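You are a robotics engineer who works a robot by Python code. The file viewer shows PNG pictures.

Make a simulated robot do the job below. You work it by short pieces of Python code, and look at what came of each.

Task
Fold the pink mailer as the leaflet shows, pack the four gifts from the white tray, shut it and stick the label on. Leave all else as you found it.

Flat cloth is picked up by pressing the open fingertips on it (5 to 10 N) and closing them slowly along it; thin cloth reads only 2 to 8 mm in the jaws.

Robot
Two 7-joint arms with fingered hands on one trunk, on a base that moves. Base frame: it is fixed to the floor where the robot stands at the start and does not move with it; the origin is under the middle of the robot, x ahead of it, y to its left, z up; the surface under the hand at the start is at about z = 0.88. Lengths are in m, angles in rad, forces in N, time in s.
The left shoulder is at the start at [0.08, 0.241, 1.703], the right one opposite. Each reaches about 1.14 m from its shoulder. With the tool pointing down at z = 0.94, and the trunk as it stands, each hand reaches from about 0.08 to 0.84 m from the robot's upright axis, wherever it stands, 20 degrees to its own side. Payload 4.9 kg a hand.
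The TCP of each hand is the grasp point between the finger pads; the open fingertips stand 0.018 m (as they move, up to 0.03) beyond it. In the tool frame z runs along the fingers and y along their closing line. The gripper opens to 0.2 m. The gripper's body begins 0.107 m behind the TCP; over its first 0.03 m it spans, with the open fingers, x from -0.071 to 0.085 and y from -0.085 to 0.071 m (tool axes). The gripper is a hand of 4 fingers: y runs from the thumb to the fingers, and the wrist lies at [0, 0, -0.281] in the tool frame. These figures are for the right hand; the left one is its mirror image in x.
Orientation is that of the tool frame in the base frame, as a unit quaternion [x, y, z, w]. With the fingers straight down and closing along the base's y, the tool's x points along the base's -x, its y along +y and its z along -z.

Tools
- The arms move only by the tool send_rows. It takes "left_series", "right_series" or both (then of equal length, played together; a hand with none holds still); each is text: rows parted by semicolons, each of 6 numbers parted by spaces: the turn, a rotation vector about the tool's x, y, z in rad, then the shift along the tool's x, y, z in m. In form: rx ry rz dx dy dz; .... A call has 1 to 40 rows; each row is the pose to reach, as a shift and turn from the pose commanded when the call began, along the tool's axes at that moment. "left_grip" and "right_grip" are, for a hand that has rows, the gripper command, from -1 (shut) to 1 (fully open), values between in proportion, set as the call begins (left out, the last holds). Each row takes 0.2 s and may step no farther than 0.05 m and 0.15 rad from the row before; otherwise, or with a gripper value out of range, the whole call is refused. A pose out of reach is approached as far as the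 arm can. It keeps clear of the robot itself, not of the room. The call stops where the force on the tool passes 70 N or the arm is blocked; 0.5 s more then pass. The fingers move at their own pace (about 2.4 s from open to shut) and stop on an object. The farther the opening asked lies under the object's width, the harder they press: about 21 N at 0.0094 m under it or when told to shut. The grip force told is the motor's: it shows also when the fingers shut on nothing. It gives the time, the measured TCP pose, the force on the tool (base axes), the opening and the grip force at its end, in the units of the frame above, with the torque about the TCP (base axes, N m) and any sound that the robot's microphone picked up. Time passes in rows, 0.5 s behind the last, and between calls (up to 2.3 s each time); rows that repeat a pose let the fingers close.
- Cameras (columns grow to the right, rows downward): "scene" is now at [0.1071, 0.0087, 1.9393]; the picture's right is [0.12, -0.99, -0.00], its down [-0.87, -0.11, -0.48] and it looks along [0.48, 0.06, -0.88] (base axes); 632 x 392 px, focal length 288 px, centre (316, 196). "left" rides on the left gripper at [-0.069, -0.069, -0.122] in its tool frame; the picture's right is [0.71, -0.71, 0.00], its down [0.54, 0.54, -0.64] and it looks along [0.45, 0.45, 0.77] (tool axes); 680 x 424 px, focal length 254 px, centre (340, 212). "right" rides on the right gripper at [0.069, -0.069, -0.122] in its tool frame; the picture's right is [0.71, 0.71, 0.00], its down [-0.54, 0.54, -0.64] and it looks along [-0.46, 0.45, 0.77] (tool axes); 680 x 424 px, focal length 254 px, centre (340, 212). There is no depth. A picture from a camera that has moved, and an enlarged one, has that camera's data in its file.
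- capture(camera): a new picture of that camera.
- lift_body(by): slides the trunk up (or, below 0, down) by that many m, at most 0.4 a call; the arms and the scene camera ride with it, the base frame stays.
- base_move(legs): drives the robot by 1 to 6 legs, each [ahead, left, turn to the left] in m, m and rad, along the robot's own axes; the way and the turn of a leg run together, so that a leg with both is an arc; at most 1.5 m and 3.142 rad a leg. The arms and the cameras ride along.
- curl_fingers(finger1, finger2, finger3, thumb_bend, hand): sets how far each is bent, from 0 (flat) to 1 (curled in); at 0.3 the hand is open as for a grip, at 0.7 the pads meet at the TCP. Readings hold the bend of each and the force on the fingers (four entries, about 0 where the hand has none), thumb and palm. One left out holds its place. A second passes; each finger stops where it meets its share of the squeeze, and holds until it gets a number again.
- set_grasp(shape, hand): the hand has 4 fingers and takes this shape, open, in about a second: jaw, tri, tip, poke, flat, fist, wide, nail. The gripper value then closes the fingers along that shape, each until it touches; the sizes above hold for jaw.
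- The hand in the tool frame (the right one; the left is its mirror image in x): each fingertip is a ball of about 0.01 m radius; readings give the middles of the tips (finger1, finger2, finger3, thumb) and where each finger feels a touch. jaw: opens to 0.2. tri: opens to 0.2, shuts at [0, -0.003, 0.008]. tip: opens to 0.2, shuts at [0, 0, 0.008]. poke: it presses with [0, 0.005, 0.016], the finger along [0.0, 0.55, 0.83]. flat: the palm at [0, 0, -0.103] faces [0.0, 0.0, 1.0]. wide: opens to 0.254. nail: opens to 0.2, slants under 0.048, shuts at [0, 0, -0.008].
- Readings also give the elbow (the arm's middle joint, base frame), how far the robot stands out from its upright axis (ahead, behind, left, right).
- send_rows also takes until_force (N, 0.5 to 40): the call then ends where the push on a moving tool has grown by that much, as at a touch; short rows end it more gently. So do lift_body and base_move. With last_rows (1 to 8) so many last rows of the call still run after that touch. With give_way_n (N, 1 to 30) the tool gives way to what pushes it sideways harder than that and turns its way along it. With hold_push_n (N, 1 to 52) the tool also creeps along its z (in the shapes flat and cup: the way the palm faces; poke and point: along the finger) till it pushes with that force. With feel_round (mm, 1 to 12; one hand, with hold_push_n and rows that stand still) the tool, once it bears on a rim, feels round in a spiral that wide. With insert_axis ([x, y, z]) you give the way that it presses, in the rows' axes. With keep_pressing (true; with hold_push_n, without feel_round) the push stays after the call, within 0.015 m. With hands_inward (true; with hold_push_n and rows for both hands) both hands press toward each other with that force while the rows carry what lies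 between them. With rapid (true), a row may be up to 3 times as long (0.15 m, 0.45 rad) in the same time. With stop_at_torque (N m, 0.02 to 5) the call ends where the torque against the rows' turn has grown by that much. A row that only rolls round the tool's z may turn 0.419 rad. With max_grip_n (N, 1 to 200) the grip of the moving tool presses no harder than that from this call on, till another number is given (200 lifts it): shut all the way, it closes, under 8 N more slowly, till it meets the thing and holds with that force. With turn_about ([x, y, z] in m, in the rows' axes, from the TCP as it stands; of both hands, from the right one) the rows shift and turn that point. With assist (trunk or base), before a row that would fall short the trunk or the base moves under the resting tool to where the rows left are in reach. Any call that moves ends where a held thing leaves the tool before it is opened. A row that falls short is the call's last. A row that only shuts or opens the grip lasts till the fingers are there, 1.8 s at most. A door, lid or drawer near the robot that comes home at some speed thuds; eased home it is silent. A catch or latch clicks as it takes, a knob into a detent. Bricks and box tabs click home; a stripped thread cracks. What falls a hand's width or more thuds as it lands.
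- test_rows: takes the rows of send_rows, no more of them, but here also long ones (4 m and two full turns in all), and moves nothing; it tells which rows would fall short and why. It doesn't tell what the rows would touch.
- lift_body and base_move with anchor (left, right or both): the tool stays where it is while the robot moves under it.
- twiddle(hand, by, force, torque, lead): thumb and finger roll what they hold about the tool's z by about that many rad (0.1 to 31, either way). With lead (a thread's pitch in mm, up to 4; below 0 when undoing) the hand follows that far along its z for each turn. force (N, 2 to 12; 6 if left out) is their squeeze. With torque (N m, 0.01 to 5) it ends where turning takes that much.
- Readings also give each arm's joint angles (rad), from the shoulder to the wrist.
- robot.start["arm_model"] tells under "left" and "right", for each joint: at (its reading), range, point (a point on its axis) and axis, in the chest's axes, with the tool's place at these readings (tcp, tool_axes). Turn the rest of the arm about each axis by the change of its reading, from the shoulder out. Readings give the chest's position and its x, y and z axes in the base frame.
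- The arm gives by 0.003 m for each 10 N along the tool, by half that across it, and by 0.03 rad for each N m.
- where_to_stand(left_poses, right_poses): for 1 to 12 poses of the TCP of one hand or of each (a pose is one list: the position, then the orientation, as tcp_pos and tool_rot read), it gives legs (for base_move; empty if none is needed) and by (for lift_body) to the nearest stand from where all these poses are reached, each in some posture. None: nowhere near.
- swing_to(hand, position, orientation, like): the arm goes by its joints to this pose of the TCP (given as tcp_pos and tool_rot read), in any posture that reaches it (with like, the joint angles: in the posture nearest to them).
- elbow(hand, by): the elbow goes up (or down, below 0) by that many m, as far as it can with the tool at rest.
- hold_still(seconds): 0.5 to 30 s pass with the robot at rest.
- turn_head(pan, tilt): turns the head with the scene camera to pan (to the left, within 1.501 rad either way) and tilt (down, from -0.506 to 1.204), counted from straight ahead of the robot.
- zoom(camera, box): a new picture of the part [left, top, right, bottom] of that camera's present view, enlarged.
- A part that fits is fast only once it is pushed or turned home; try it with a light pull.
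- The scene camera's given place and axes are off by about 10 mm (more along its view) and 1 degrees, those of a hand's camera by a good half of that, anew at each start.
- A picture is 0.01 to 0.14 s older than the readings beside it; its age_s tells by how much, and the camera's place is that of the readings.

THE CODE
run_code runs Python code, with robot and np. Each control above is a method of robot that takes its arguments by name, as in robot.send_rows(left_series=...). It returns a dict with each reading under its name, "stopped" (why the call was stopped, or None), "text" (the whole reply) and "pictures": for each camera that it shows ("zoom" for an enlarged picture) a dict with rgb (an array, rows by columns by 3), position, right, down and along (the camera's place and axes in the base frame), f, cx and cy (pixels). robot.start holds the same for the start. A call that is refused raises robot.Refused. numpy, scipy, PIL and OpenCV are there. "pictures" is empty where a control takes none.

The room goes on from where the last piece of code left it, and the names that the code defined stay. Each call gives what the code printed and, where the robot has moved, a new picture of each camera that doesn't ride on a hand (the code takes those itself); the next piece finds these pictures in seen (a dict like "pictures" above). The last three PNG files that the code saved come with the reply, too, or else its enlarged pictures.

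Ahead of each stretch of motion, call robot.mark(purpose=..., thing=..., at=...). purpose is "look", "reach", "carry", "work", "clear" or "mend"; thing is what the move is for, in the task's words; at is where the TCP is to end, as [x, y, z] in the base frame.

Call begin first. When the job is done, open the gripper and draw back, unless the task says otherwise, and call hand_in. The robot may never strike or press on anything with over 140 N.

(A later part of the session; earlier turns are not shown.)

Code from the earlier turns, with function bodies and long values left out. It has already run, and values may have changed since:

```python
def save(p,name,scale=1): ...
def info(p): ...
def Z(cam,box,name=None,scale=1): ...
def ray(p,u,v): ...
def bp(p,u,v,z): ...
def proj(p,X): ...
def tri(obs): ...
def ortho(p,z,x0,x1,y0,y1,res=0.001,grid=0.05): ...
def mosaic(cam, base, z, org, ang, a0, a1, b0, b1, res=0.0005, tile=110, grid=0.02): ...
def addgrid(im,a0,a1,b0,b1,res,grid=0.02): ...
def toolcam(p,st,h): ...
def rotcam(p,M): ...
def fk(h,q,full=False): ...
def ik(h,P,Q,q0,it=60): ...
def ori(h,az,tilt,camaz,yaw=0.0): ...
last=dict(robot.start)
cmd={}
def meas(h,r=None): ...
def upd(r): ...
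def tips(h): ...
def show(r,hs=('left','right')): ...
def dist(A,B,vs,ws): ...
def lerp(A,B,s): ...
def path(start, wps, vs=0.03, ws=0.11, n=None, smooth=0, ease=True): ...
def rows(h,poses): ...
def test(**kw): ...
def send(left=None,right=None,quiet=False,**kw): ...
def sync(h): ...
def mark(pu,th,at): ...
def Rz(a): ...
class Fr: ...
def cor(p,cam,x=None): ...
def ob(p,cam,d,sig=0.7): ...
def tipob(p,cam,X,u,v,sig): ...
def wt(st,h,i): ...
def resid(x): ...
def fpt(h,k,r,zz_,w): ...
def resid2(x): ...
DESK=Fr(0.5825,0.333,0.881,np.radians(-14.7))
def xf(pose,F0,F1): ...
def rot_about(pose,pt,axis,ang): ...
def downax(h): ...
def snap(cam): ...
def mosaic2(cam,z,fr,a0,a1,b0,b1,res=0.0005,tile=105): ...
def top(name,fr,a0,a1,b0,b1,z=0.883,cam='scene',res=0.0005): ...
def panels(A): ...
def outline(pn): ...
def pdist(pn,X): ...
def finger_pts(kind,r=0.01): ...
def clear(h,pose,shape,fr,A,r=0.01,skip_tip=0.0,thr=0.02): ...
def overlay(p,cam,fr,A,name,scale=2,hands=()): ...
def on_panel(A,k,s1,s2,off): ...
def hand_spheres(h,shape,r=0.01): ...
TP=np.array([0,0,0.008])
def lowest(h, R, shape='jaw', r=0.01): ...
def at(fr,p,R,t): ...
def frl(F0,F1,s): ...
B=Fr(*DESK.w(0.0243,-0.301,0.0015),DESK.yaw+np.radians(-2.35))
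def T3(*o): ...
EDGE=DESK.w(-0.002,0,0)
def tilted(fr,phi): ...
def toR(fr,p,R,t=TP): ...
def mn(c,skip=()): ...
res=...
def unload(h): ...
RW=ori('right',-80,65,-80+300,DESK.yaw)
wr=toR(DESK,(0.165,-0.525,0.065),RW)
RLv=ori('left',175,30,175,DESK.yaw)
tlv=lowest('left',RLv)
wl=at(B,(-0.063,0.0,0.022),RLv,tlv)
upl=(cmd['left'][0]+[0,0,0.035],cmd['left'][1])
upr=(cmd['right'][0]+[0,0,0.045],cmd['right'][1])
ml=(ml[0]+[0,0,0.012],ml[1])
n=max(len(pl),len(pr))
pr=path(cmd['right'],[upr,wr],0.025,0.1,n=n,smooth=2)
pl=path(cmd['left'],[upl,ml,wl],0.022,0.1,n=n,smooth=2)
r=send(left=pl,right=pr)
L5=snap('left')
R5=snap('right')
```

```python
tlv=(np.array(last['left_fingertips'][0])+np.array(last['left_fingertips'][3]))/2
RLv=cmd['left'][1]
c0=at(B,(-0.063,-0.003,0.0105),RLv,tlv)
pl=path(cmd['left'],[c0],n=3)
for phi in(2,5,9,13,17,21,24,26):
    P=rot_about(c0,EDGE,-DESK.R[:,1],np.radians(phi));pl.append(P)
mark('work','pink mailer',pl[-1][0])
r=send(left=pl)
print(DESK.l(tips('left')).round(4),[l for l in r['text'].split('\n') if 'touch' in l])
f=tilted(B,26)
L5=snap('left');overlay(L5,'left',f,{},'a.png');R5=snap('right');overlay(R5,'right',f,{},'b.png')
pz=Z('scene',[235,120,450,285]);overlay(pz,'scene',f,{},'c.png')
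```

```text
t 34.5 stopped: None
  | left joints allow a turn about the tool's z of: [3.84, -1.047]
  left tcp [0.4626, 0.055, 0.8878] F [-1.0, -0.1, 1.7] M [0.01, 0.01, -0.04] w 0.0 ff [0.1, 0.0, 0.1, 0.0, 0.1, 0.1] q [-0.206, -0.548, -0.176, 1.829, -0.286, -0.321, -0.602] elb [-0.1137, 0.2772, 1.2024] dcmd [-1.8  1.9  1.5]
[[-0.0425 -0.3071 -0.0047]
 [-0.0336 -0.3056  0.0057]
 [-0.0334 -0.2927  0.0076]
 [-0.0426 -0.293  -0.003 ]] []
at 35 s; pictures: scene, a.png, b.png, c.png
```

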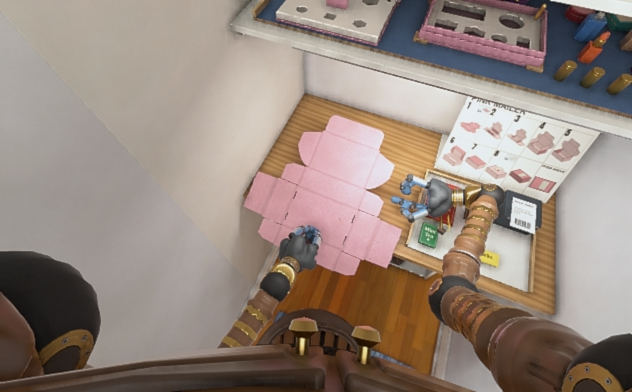

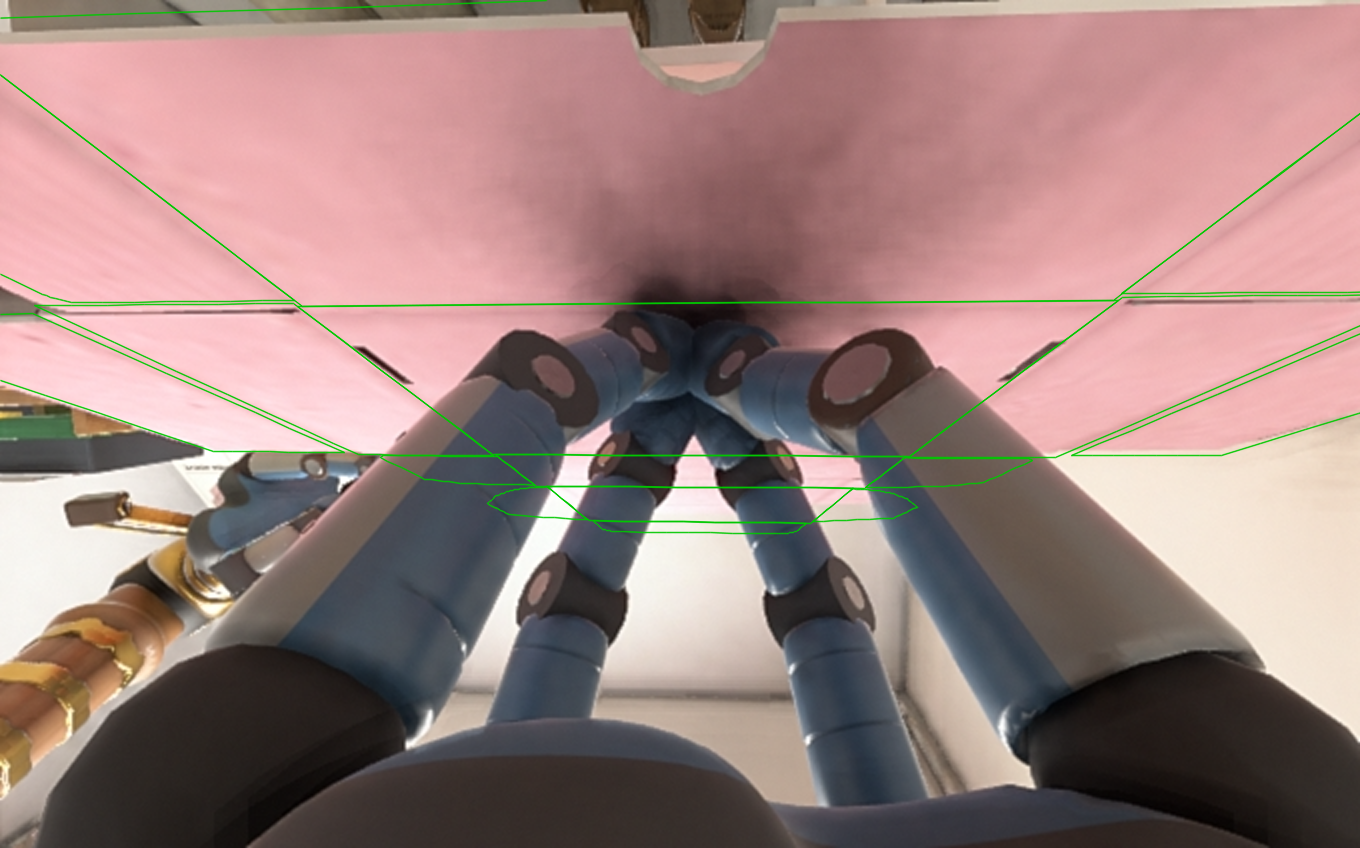

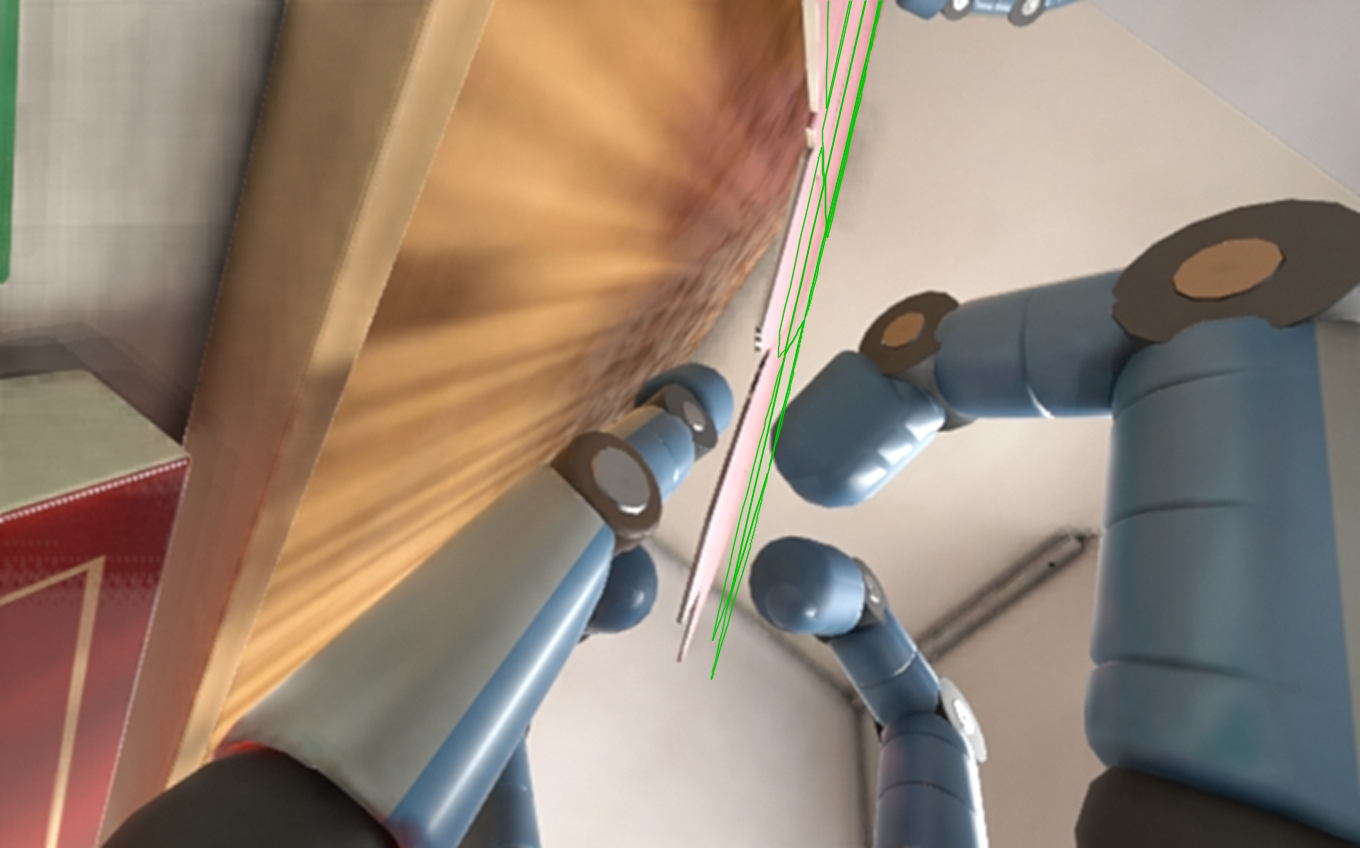

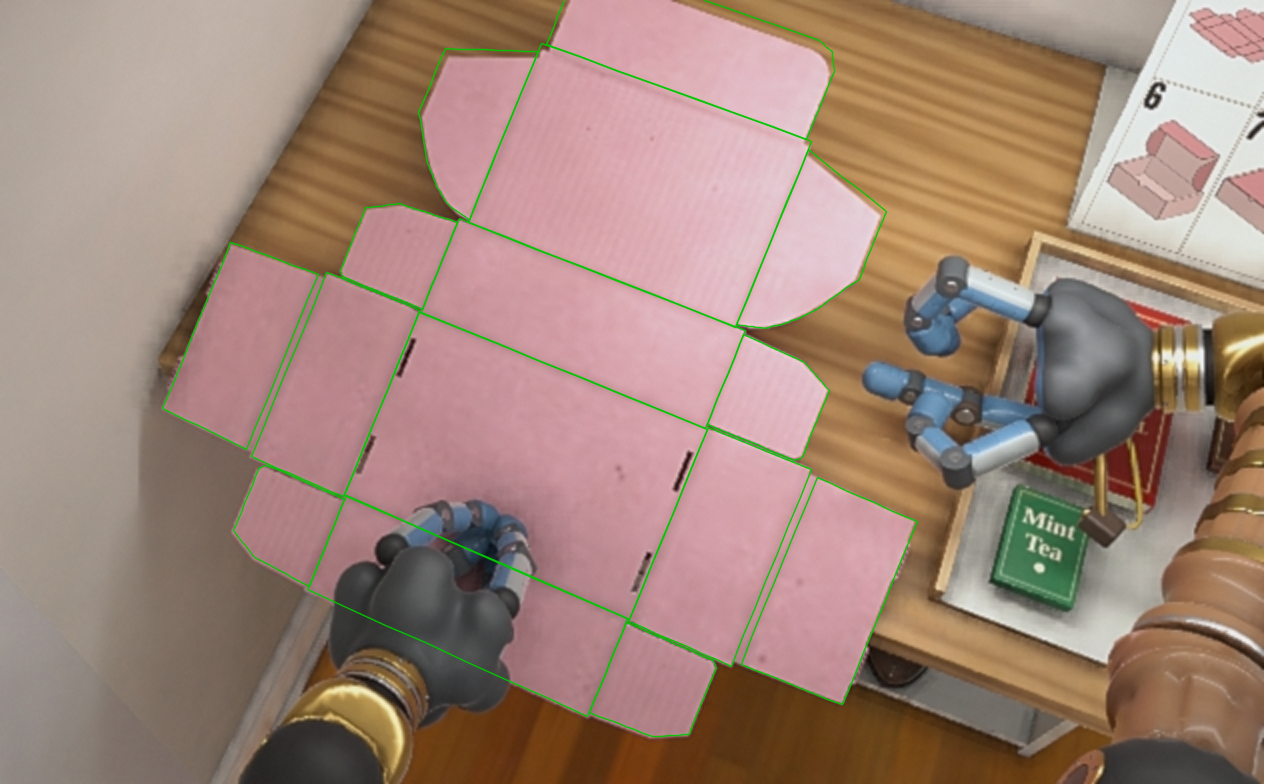

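```python
f=tilted(B,24.5);A0={'B':-2.5,'lid':-1}
overlay(R5,'right',f,A0,'b.png')
def backpose(th,fr=None,az=-88,tl=62,ca=315,s1=0.083,s2=0.046,A=None):
    A=A or {'B':th};p=on_panel(A,'DR',s2,s1,-0.0125)
    return toR(fr or B,p,ori('right',az,tl,az+ca,DESK.yaw)),A
for th in(20,40,60,80,100,115,130):
    res=[]
    for az in range(-100,-54,10):
      for tl in(58,66,74,82):
        for ca in (285,300,315,330):
            P,A=backpose(th,None,az,tl,ca)
            res.append((mn(clear('right',P,'poke',B,A,skip_tip=0.025,thr=0.05)),az,tl,ca))
    res.sort(reverse=True);print(th,DESK.l(P[0]).round(3),res[:7])
for tl in(50,55,60):
  for a_ in(0.03,0.04):
    R=ori('left',175,tl,175,DESK.yaw);P=at(B,(a_,-0.03,0.011),R,lowest('left',R))
    print(tl,a_,[(th,mn(clear('left',P,'jaw',B,{'B':th},thr=.05),('base','desk','F'))) for th in(110,120,130)],clear('left',P,'jaw',B,{},skip_tip=.03))
```

```text
20 [ 0.254 -0.473  0.045] [(7, -60, 66, 300), (6, -60, 66, 285), (6, -70, 66, 300), (5, -80, 66, 300), (4, -60, 58, 300), (4, -70, 66, 285), (3, -70, 58, 300)]
40 [ 0.23  -0.472  0.096] [(10, -70, 66, 330), (9, -60, 58, 330), (9, -80, 66, 330), (8, -60, 58, 315), (8, -70, 58, 330), (8, -80, 66, 315), (8, -90, 74, 315)]
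60 [ 0.19  -0.471  0.135] [(13, -60, 82, 285), (11, -60, 74, 285), (10, -60, 82, 300), (9, -60, 66, 285), (9, -70, 82, 285), (9, -90, 82, 330), (7, -70, 74, 285)]
80 [ 0.139 -0.469  0.159] [(16, -60, 82, 315), (14, -60, 82, 300), (14, -60, 74, 300), (13, -60, 74, 315), (13, -60, 66, 300), (12, -70, 82, 315), (11, -60, 82, 330)]
100 [ 0.083 -0.466  0.163] [(18, -60, 74, 330), (18, -60, 66, 330), (16, -60, 82, 330), (16, -60, 66, 315), (16, -60, 58, 330), (16, -60, 58, 315), (14, -60, 74, 315)]
115 [ 0.041 -0.465  0.154] [(19, -60, 58, 330), (17, -60, 66, 330), (15, -60, 58, 315), (15, -70, 58, 330), (14, -60, 74, 330), (13, -60, 66, 315), (13, -60, 58, 300)]
130 [ 0.004 -0.463  0.134] [(16, -60, 58, 330), (13, -60, 66, 330), (13, -60, 58, 315), (13, -70, 58, 330), (11, -60, 58, 300), (10, -60, 74, 330), (10, -60, 66, 315)]
50 0.03 [(110, 14), (120, -1), (130, -24)] {'base': 9, 'F': 11, 'desk': 10}
50 0.04 [(110, 5), (120, -10), (130, -28)] {'base': 9, 'F': 11, 'desk': 10}
55 0.03 [(110, 15), (120, 5), (130, -13)] {'base': 5, 'F': -3, 'desk': 7}
55 0.04 [(110, 6), (120, -3), (130, -19)] {'base': 5, 'F': -3, 'desk': 7}
60 0.03 [(110, 16), (120, 9), (130, -7)] {'base': 2, 'F': -17, 'desk': 4}
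60 0.04 [(110, 6), (120, 0), (130, -14)] {'base': 2, 'F': -17, 'desk': 4}
at 35 s; pictures: b.png
```

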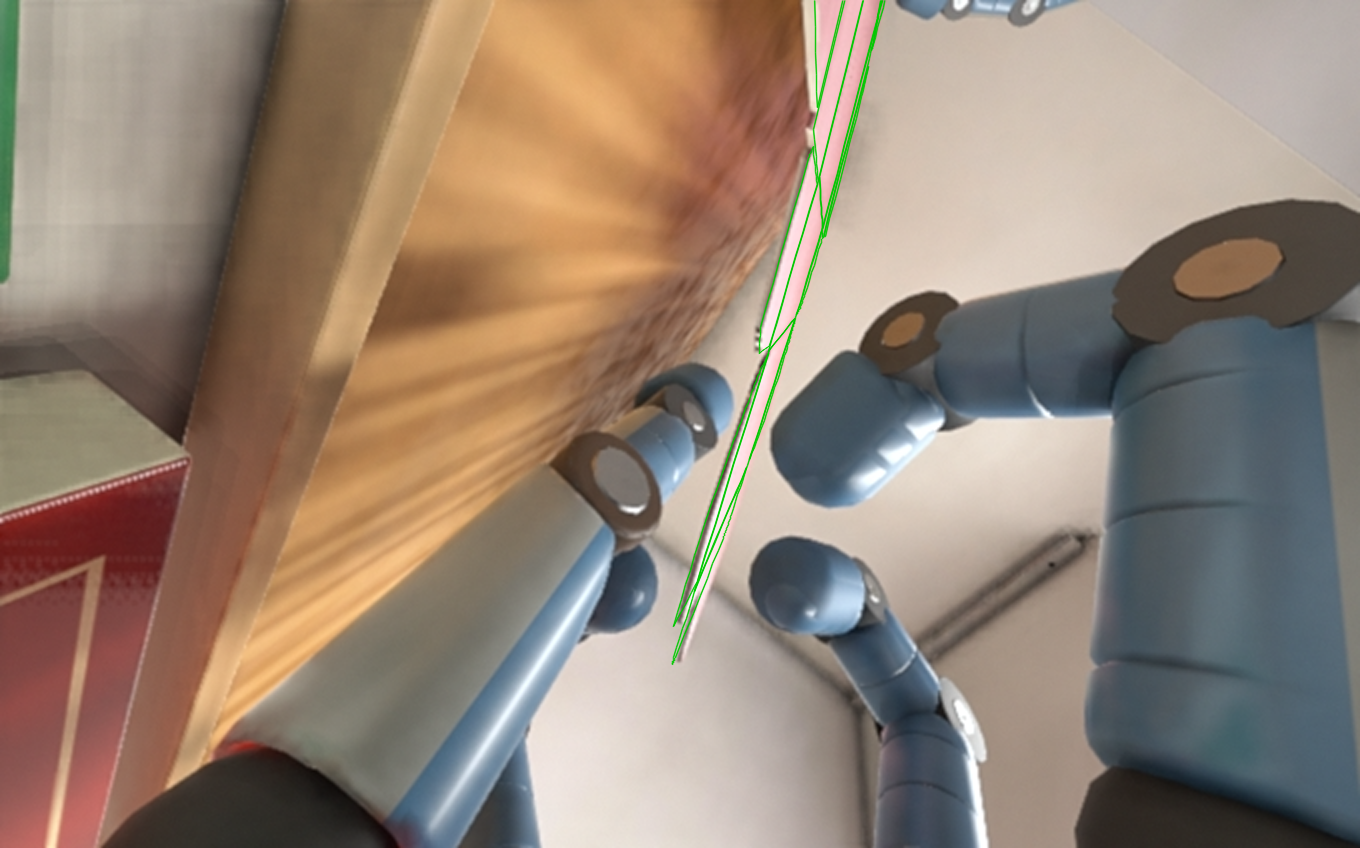

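```python
Pc,A=backpose(24,None,-78,65,305);print(DESK.l(Pc[0]+Pc[1]@TP).round(3),clear('right',Pc,'poke',B,A,skip_tip=.025))
Pm=(Pc[0]+DESK.R@np.array([-0.012,-0.045,0.006]),Pc[1])
pr=path(cmd['right'],[Pm,Pc],0.018,0.1,smooth=1)
print([clear('right',P,'poke',f,A0,thr=0.012) for P in pr])
print(clear('right',Pc,'poke',tilted(B,14),{'B':1},thr=0.015,skip_tip=.025))
def arc(ths):
    out=[]
    for th in ths:
        s_=np.clip((th-24)/60,0,1)
        out.append(backpose(th,None,-78+6*s_,65+3*s_,305+20*s_)[0])
    return out
t=test(right=pr+arc([35,50,65,80,95,110,120]))
assert 'every row is in reach' in t['text']
mark('reach','pink mailer',Pc[0])
r=send(right=pr)
R5=snap('right');overlay(R5,'right',f,A0,'b.png')
pz=Z('scene',[235,110,450,285]);overlay(pz,'scene',f,A0,'c.png')
```

```text
[ 0.247 -0.466  0.055] {'DR': 6, 'tray': 14}
[{}, {}, {}, {}, {}, {'DR': 8}, {'DR': -6}, {'DR': -11}]
{'DR': 1, 'tray': 14}
every row is in reach
right fingertips at the last pose, as now bent (base frame): [[0.457, -0.161, 1.039], [0.485, -0.146, 1.076], [0.525, -0.153, 1.05], [0.489, -0.114, 1.027]]
t 36.7 stopped: None
  | right joints allow a turn about the tool's z of: [5.061, -1.047]
  right tcp [0.7017, -0.1872, 0.9358] F [0.5, -0.2, 0.2] M [0.01, 0.0, -0.04] w 0.0 ff [0.1, 0.6, 0.0, 0.0, 0.1, 0.0] q [0.204, 0.557, 0.278, 0.656, 0.883, -1.698, -1.876] elb [0.3409, -0.3085, 1.2455] dcmd [-0.9  0.7 -3.6]
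at 37 s; pictures: scene, b.png, c.png
```

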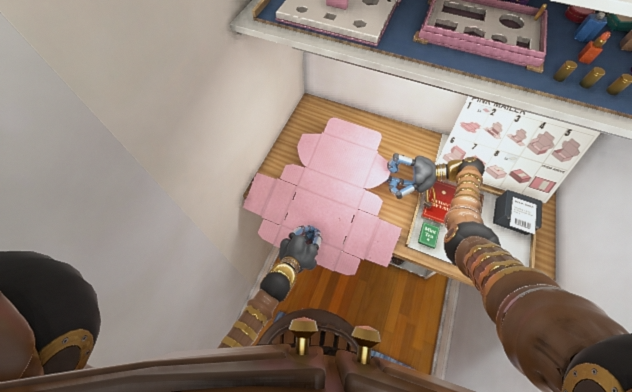

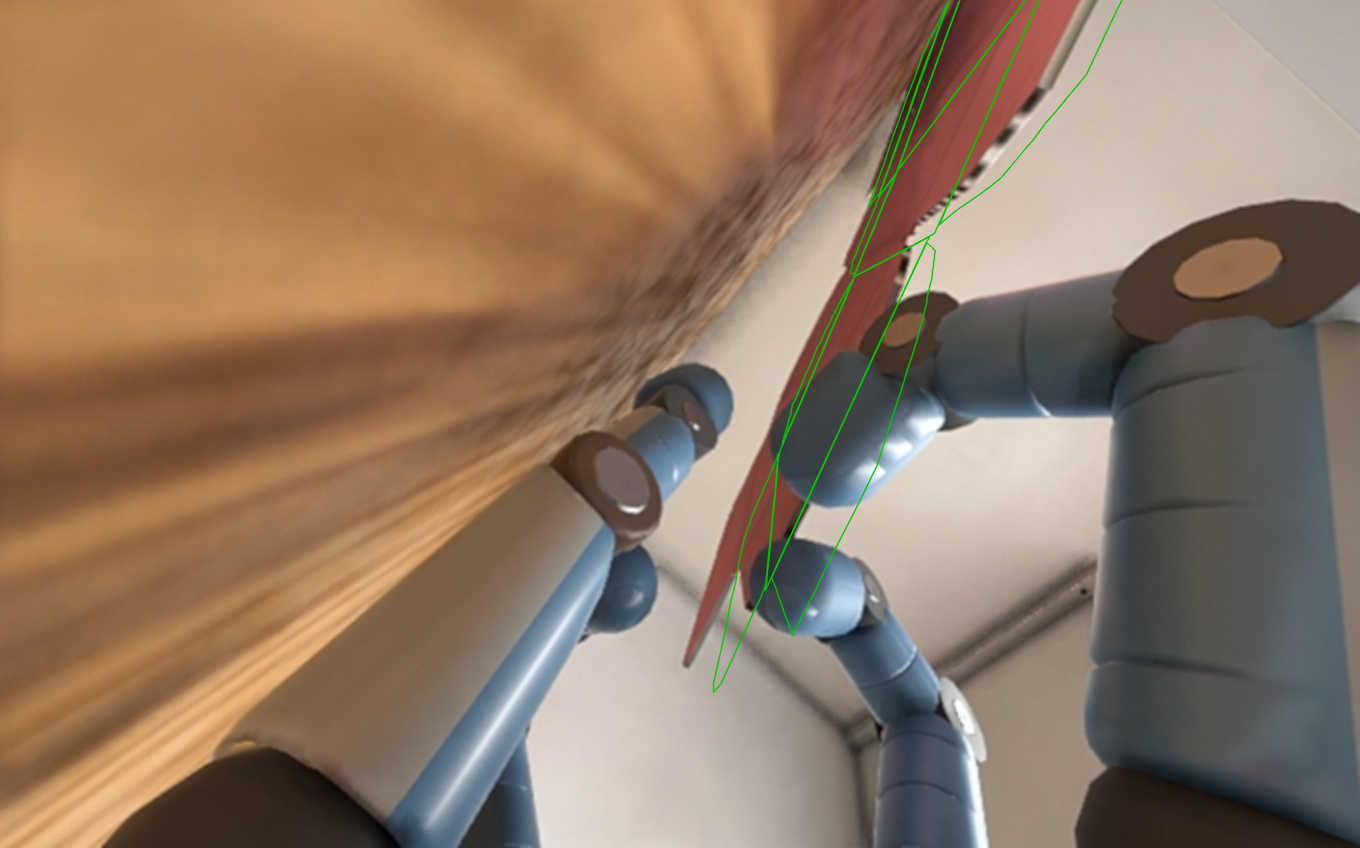

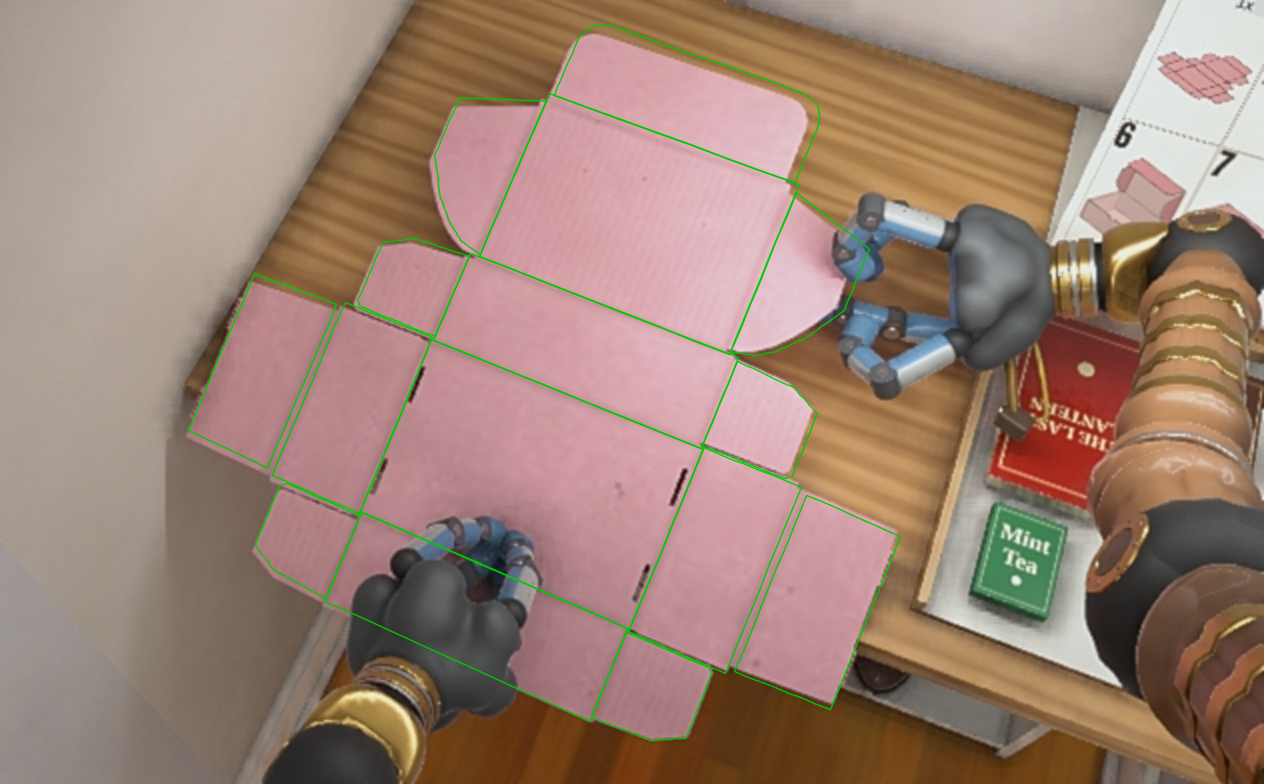

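```python
RH=ori('left',175,48,175,DESK.yaw)
def tip_on(phi,a,b,h,R):return toR(tilted(B,phi),(a,b,h),R,tlv)
Rn=cmd['left'][1]
def RI(s_):return lerp((0*tlv,Rn),(0*tlv,RH),s_)[1]
pl=[tip_on(22,-.063,-.003,.0105,RI(.1)),tip_on(18,-.063,-.003,.0105,RI(.2)),tip_on(14,-.063,-.003,.0105,RI(.3)),tip_on(14,-.060,-.004,.019,RI(.4)),
 tip_on(14,-.04,-.009,.024,RI(.55)),tip_on(14,-.012,-.018,.025,RI(.7)),tip_on(14,.014,-.026,.023,RI(.85)),tip_on(14,.028,-.03,.016,RI(1)),
 tip_on(12,.03,-.03,.011,RH),tip_on(8,.03,-.03,.011,RH),tip_on(4,.03,-.03,.011,RH),tip_on(1,.03,-.03,.011,RH),tip_on(0,.03,-.03,.0095,RH)]
mark('work','pink mailer',pl[-1][0])
r=send(left=pl)
print(B.l(tips('left')).round(4),r['right_force'],r['right_finger forces'])
A={'B':24}
R5=snap('right');overlay(R5,'right',B,A,'b.png')
pz=Z('scene',[235,110,450,285]);overlay(pz,'scene',B,A,'c.png')
```

```text
t 39.8 stopped: None
  | left joints allow a turn about the tool's z of: [3.316, -1.396]
  left tcp [0.5481, -0.0003, 0.9067] F [-1.5, 0.8, 7.7] M [-0.02, 0.01, -0.01] w 0.0 ff [0.0, 0.1, 0.0, 0.0, 0.0, 0.0] q [-0.253, -0.307, -0.216, 1.803, -0.211, -0.67, -0.585] elb [-0.0146, 0.2578, 1.1651] dcmd [-0.3  0.2  3.8]
[[ 0.03   -0.0367  0.0129]
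 [ 0.04   -0.0349  0.0229]
 [ 0.04   -0.022   0.0232]
 [ 0.0309 -0.0231  0.0145]] [-0.3, 0.2, -2.5] [0.1, 0.0, 0.0, 0.1, 2.0, 0.1]
at 40 s; pictures: scene, b.png, c.png
```

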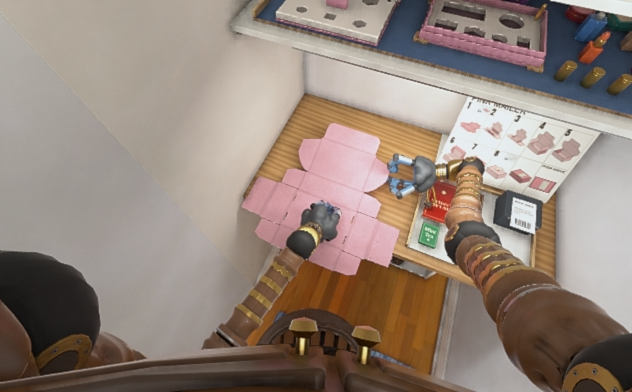

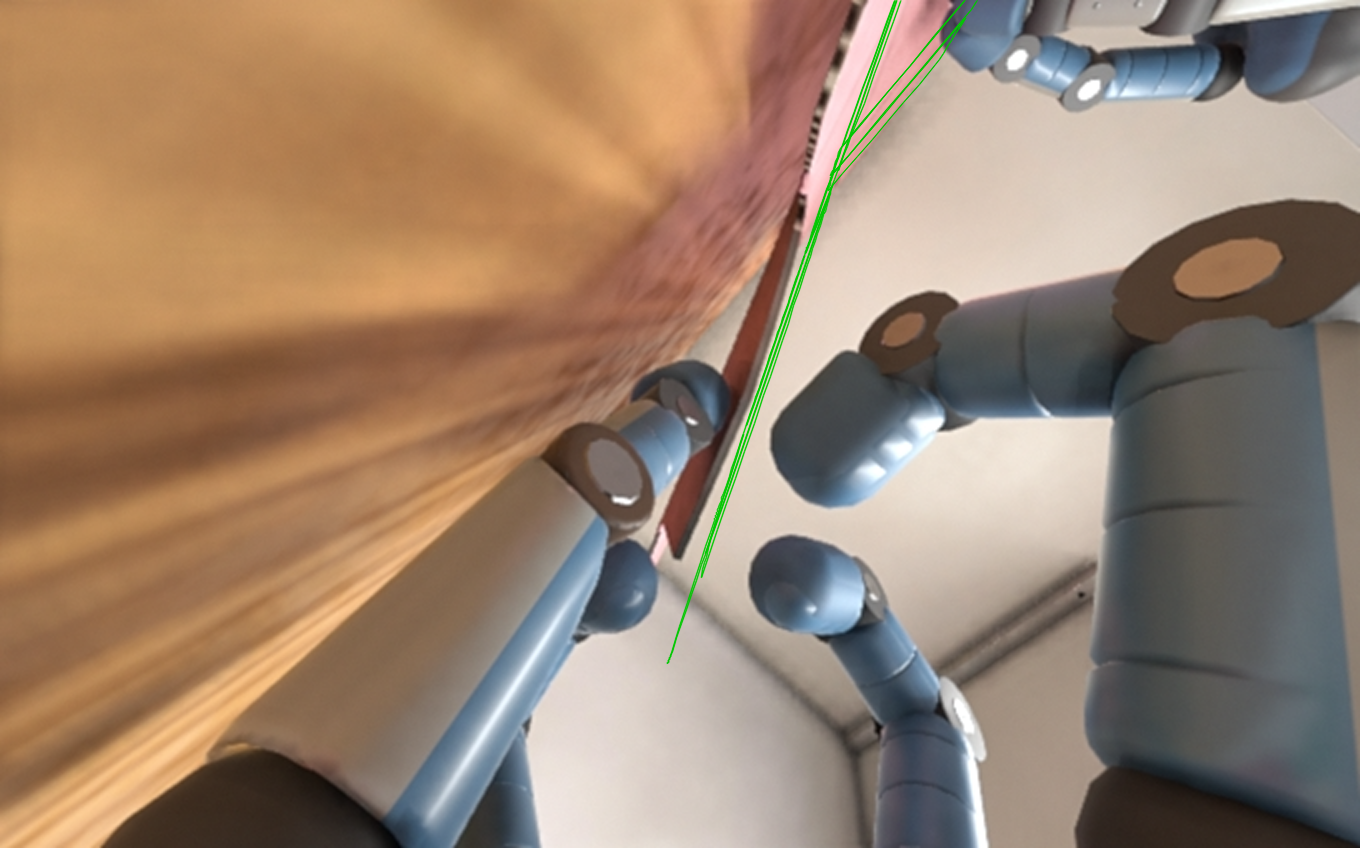

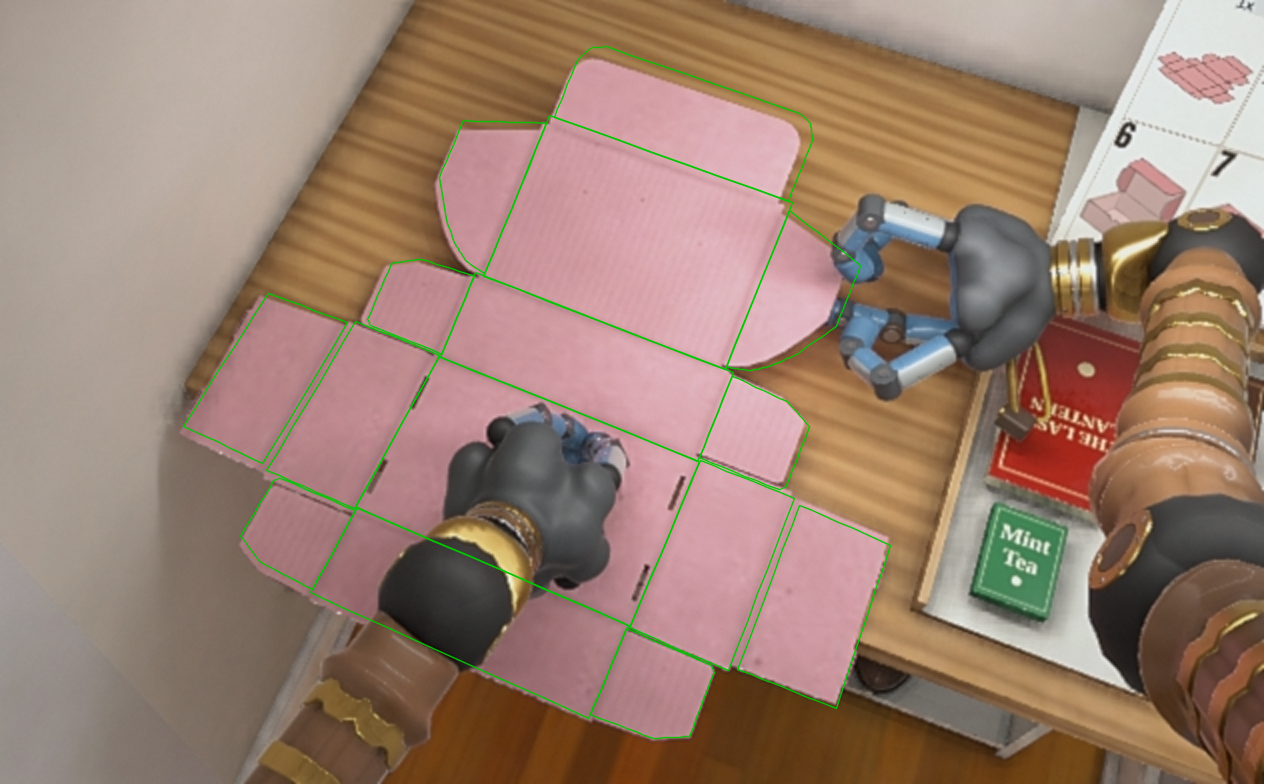

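```python
mark('work','pink mailer',cmd['left'][0])
r=send(left=[cmd['left']]*3,hold_push_n=20,insert_axis=downax('left'),keep_pressing=True)
print(B.l(tips('left')).round(4))
B=Fr(*DESK.w(0.0225,-0.2995,0.0015),DESK.yaw+np.radians(-1.5))
def arc(ths):
    out=[]
    for th in ths:
        s_=np.clip((th-24)/50,0,1)
        out.append(backpose(th,None,-78+10*s_,65+3*s_,305+20*s_,s1=0.085,s2=0.046-0.008*min(1,2*s_))[0])
    return out
pr=arc([27,32,39,46,53,60,65])
mark('work','pink mailer',pr[-1][0])
r=send(right=pr);print(r['left_force'])
A={'B':62,'DR':10}
R5=snap('right');overlay(R5,'right',B,A,'b.png')
pz=Z('scene',[235,110,450,285]);overlay(pz,'scene',B,A,'c.png')
```

```text
t 40.9 stopped: None
  | left joints allow a turn about the tool's z of: [3.316, -1.222]
  left tcp [0.5492, 0.0007, 0.9027] F [-3.2, 2.6, 17.7] M [-0.1, 0.09, -0.03] w 0.0 ff [0.0, 0.1, 0.1, 0.0, 0.0, 0.0] q [-0.253, -0.305, -0.215, 1.791, -0.209, -0.656, -0.585] elb [-0.0148, 0.2599, 1.1624] dcmd [0. 0. 0.]
[[ 0.0315 -0.0351  0.0102]
 [ 0.0407 -0.0337  0.0189]
 [ 0.042  -0.0201  0.0196]
 [ 0.0317 -0.0219  0.0105]]
t 42.8 stopped: None
  | right joints allow a turn about the tool's z of: [4.887, -1.047]
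  right tcp [0.6388, -0.154, 1.0257] F [1.0, -1.5, 0.0] M [0.0, -0.02, 0.02] w 0.0 ff [0.0, 0.0, 0.0, 0.0, 2.0, 0.0] q [0.115, 0.37, 0.253, 1.155, 1.018, -1.957, -1.923] elb [0.2751, -0.2742, 1.2009] dcmd [ 0.4  1.7 -2. ]
[-3.5, 1.7, 17.9]
at 43 s; pictures: scene, b.png, c.png
```

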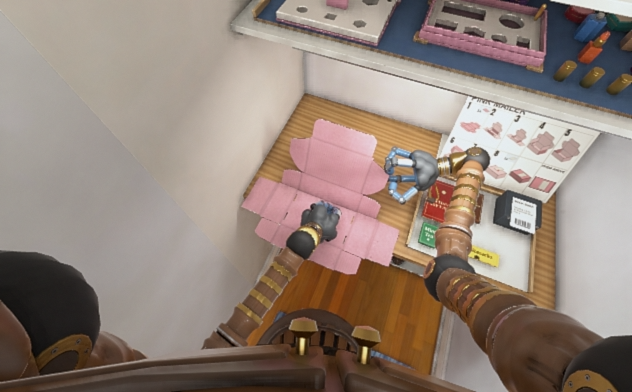

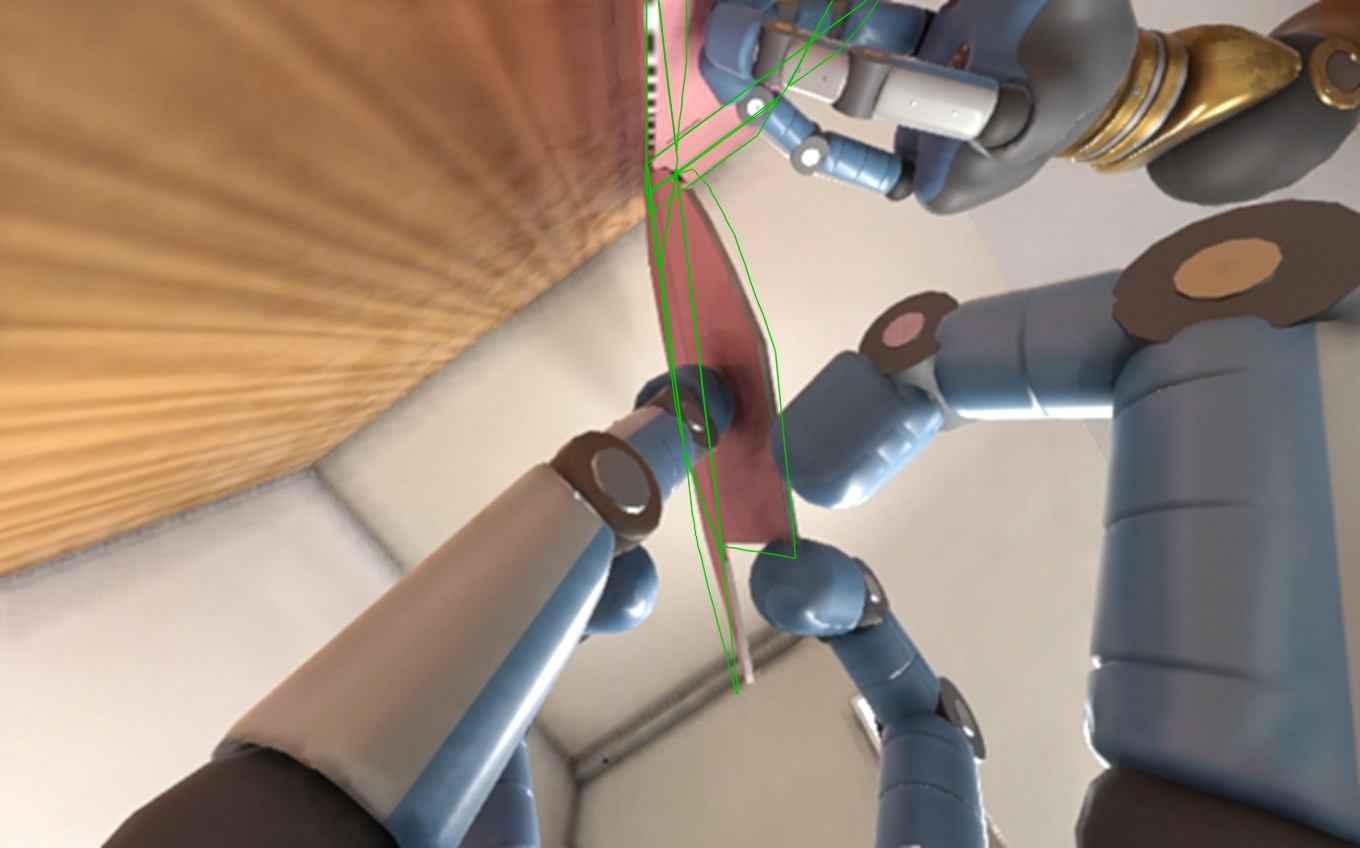

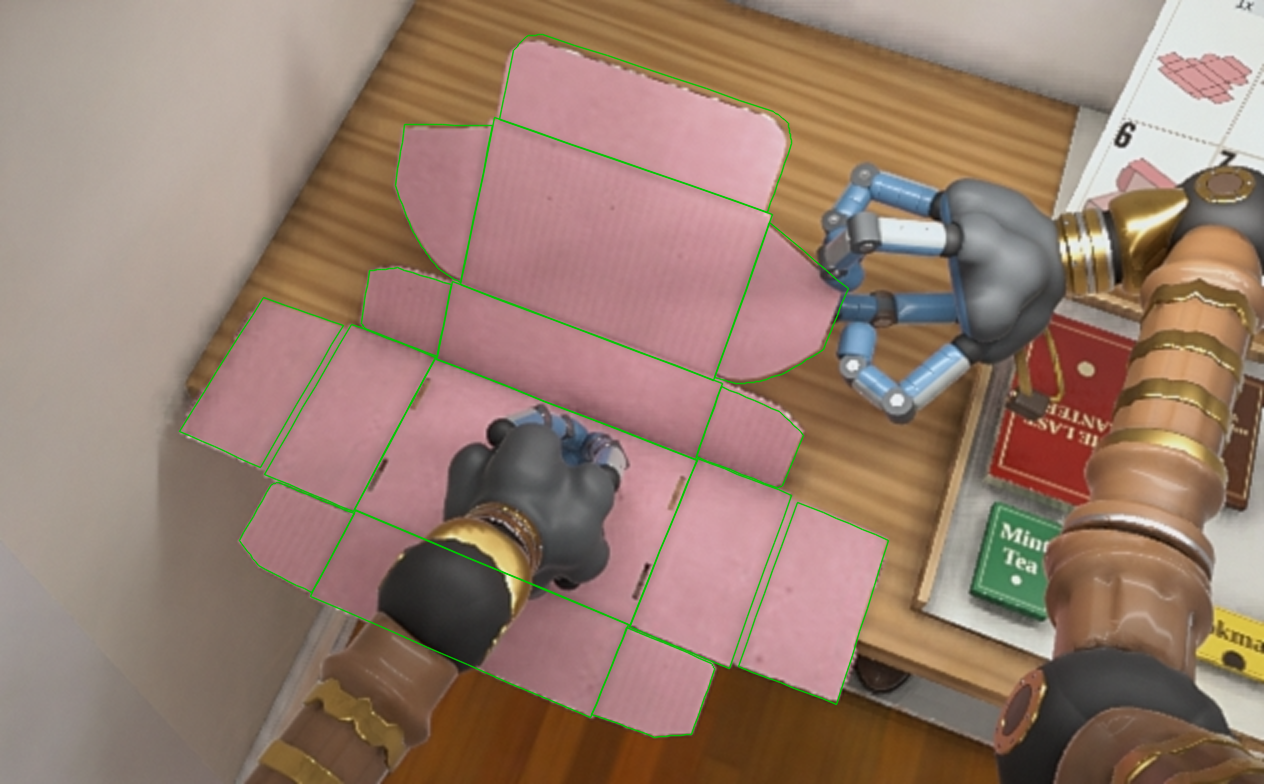

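```python
def arc(ths):
    out=[]
    for th in ths:
        s_=np.clip((th-65)/50,0,1)
        out.append(backpose(th,None,-70-6*s_,67-7*s_,322,s1=0.085,s2=0.038)[0])
    return out
pr=arc([69,76,84,92,100,107,113,118,121])
t=test(right=pr);assert 'every row is in reach' in t['text']
mark('work','pink mailer',pr[-1][0])
r=send(right=pr);print(r['left_force'])
A={'B':115,'lid':3,'DR':12}
R5=snap('right');overlay(R5,'right',B,A,'b.png')
pz=Z('scene',[235,110,450,285]);overlay(pz,'scene',B,A,'c.png')
```

```text
every row is in reach
right fingertips at the last pose, as now bent (base frame): [[0.453, -0.146, 1.047], [0.484, -0.128, 1.08], [0.522, -0.143, 1.055], [0.488, -0.104, 1.027]]
t 45.1 stopped: None
  | right joints allow a turn about the tool's z of: [4.712, -1.222]
  right tcp [0.4878, -0.1112, 1.0327] F [-1.1, -0.6, 0.6] M [-0.01, -0.02, -0.01] w 0.0 ff [0.1, 0.0, 0.1, 0.1, 1.2, 0.0] q [0.026, -0.079, 0.23, 1.794, 1.084, -1.857, -1.689] elb [0.0837, -0.2528, 1.1553] dcmd [-2.   1.1  0.4]
[-4.4, 2.4, 21.0]
at 45 s; pictures: scene, b.png, c.png
```

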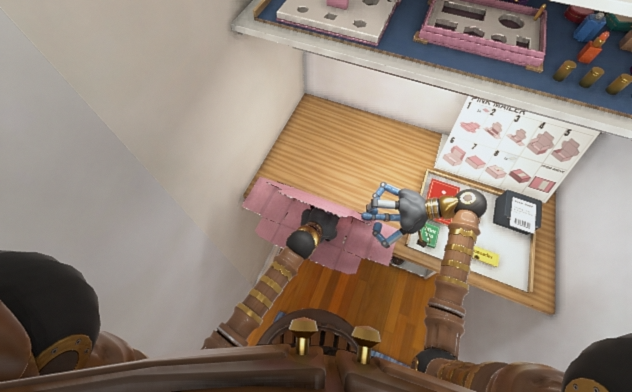

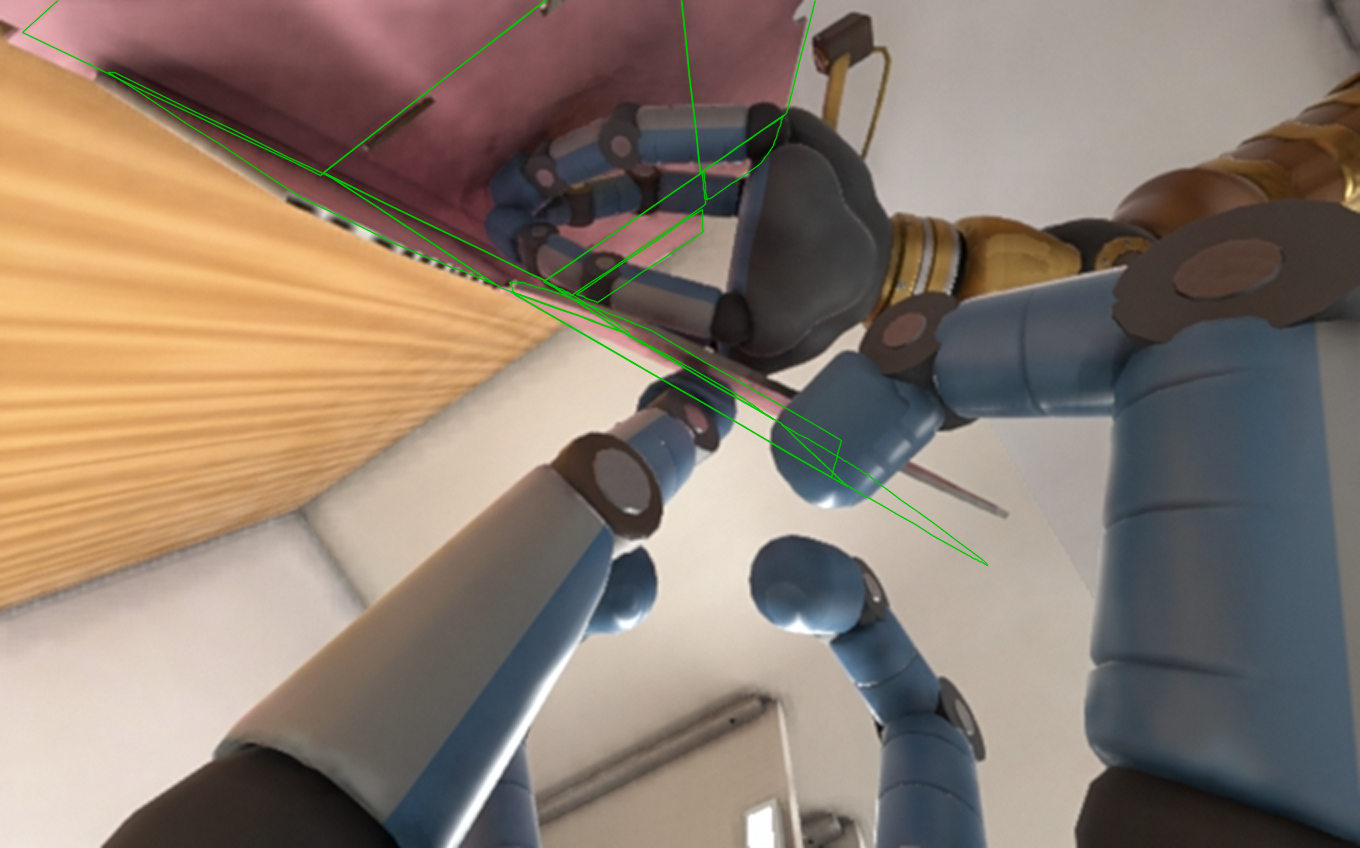

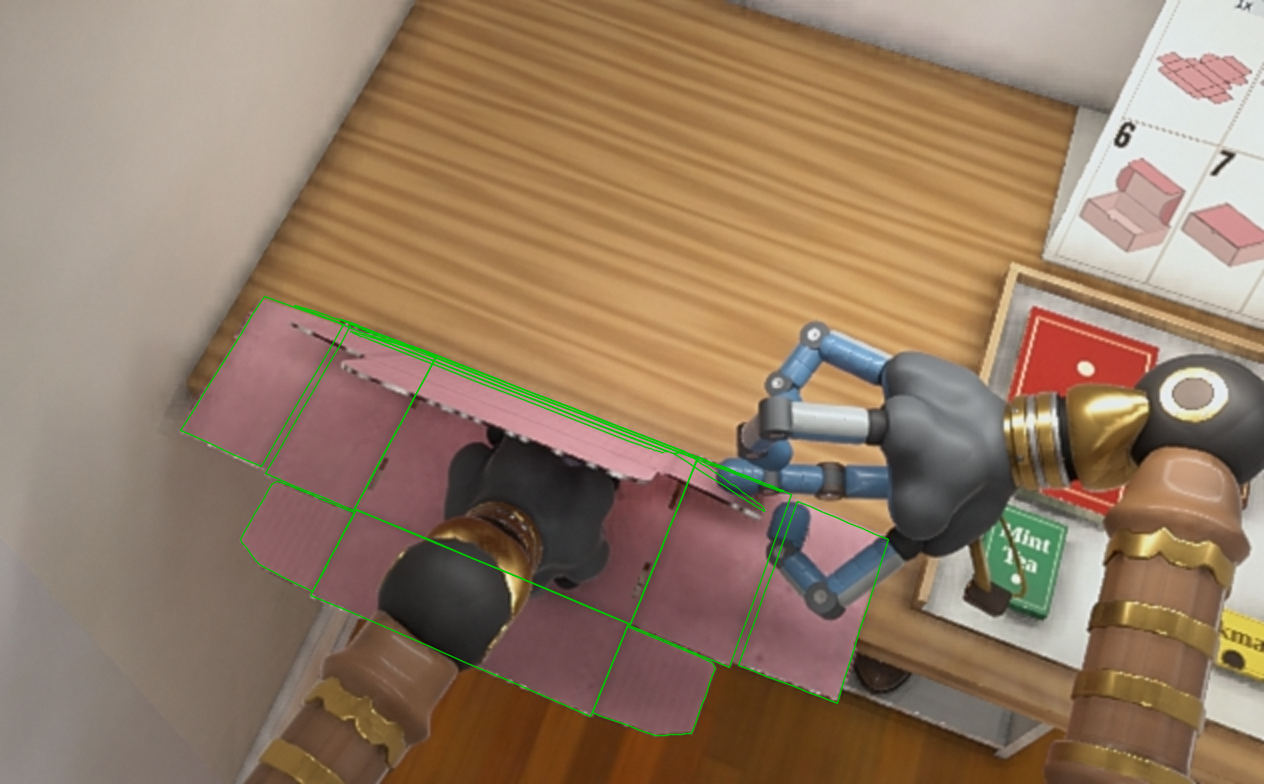

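```python
pr=arc([117,110,102,95,90])
mark('clear','pink mailer',pr[-1][0])
r=send(right=pr);print(r['left_force'])
A={'B':95,'lid':1,'DR':2}
R5=snap('right');overlay(R5,'right',B,A,'b.png')
pz=Z('scene',[235,110,450,285]);overlay(pz,'scene',B,A,'c.png')
```

```text
t 46.6 stopped: None
  | right joints allow a turn about the tool's z of: [4.712, -1.222]
  right tcp [0.5705, -0.1352, 1.0486] F [0.8, -0.9, -0.1] M [-0.01, -0.01, -0.02] w 0.0 ff [0.0, 0.1, 0.1, 0.1, 0.7, 0.0] q [0.061, 0.152, 0.253, 1.541, 1.077, -1.948, -1.747] elb [0.1863, -0.2555, 1.1661] dcmd [-2.2  1.3 -0.2]
[-1.5, 2.8, 20.6]
at 47 s; pictures: scene, b.png, c.png
```

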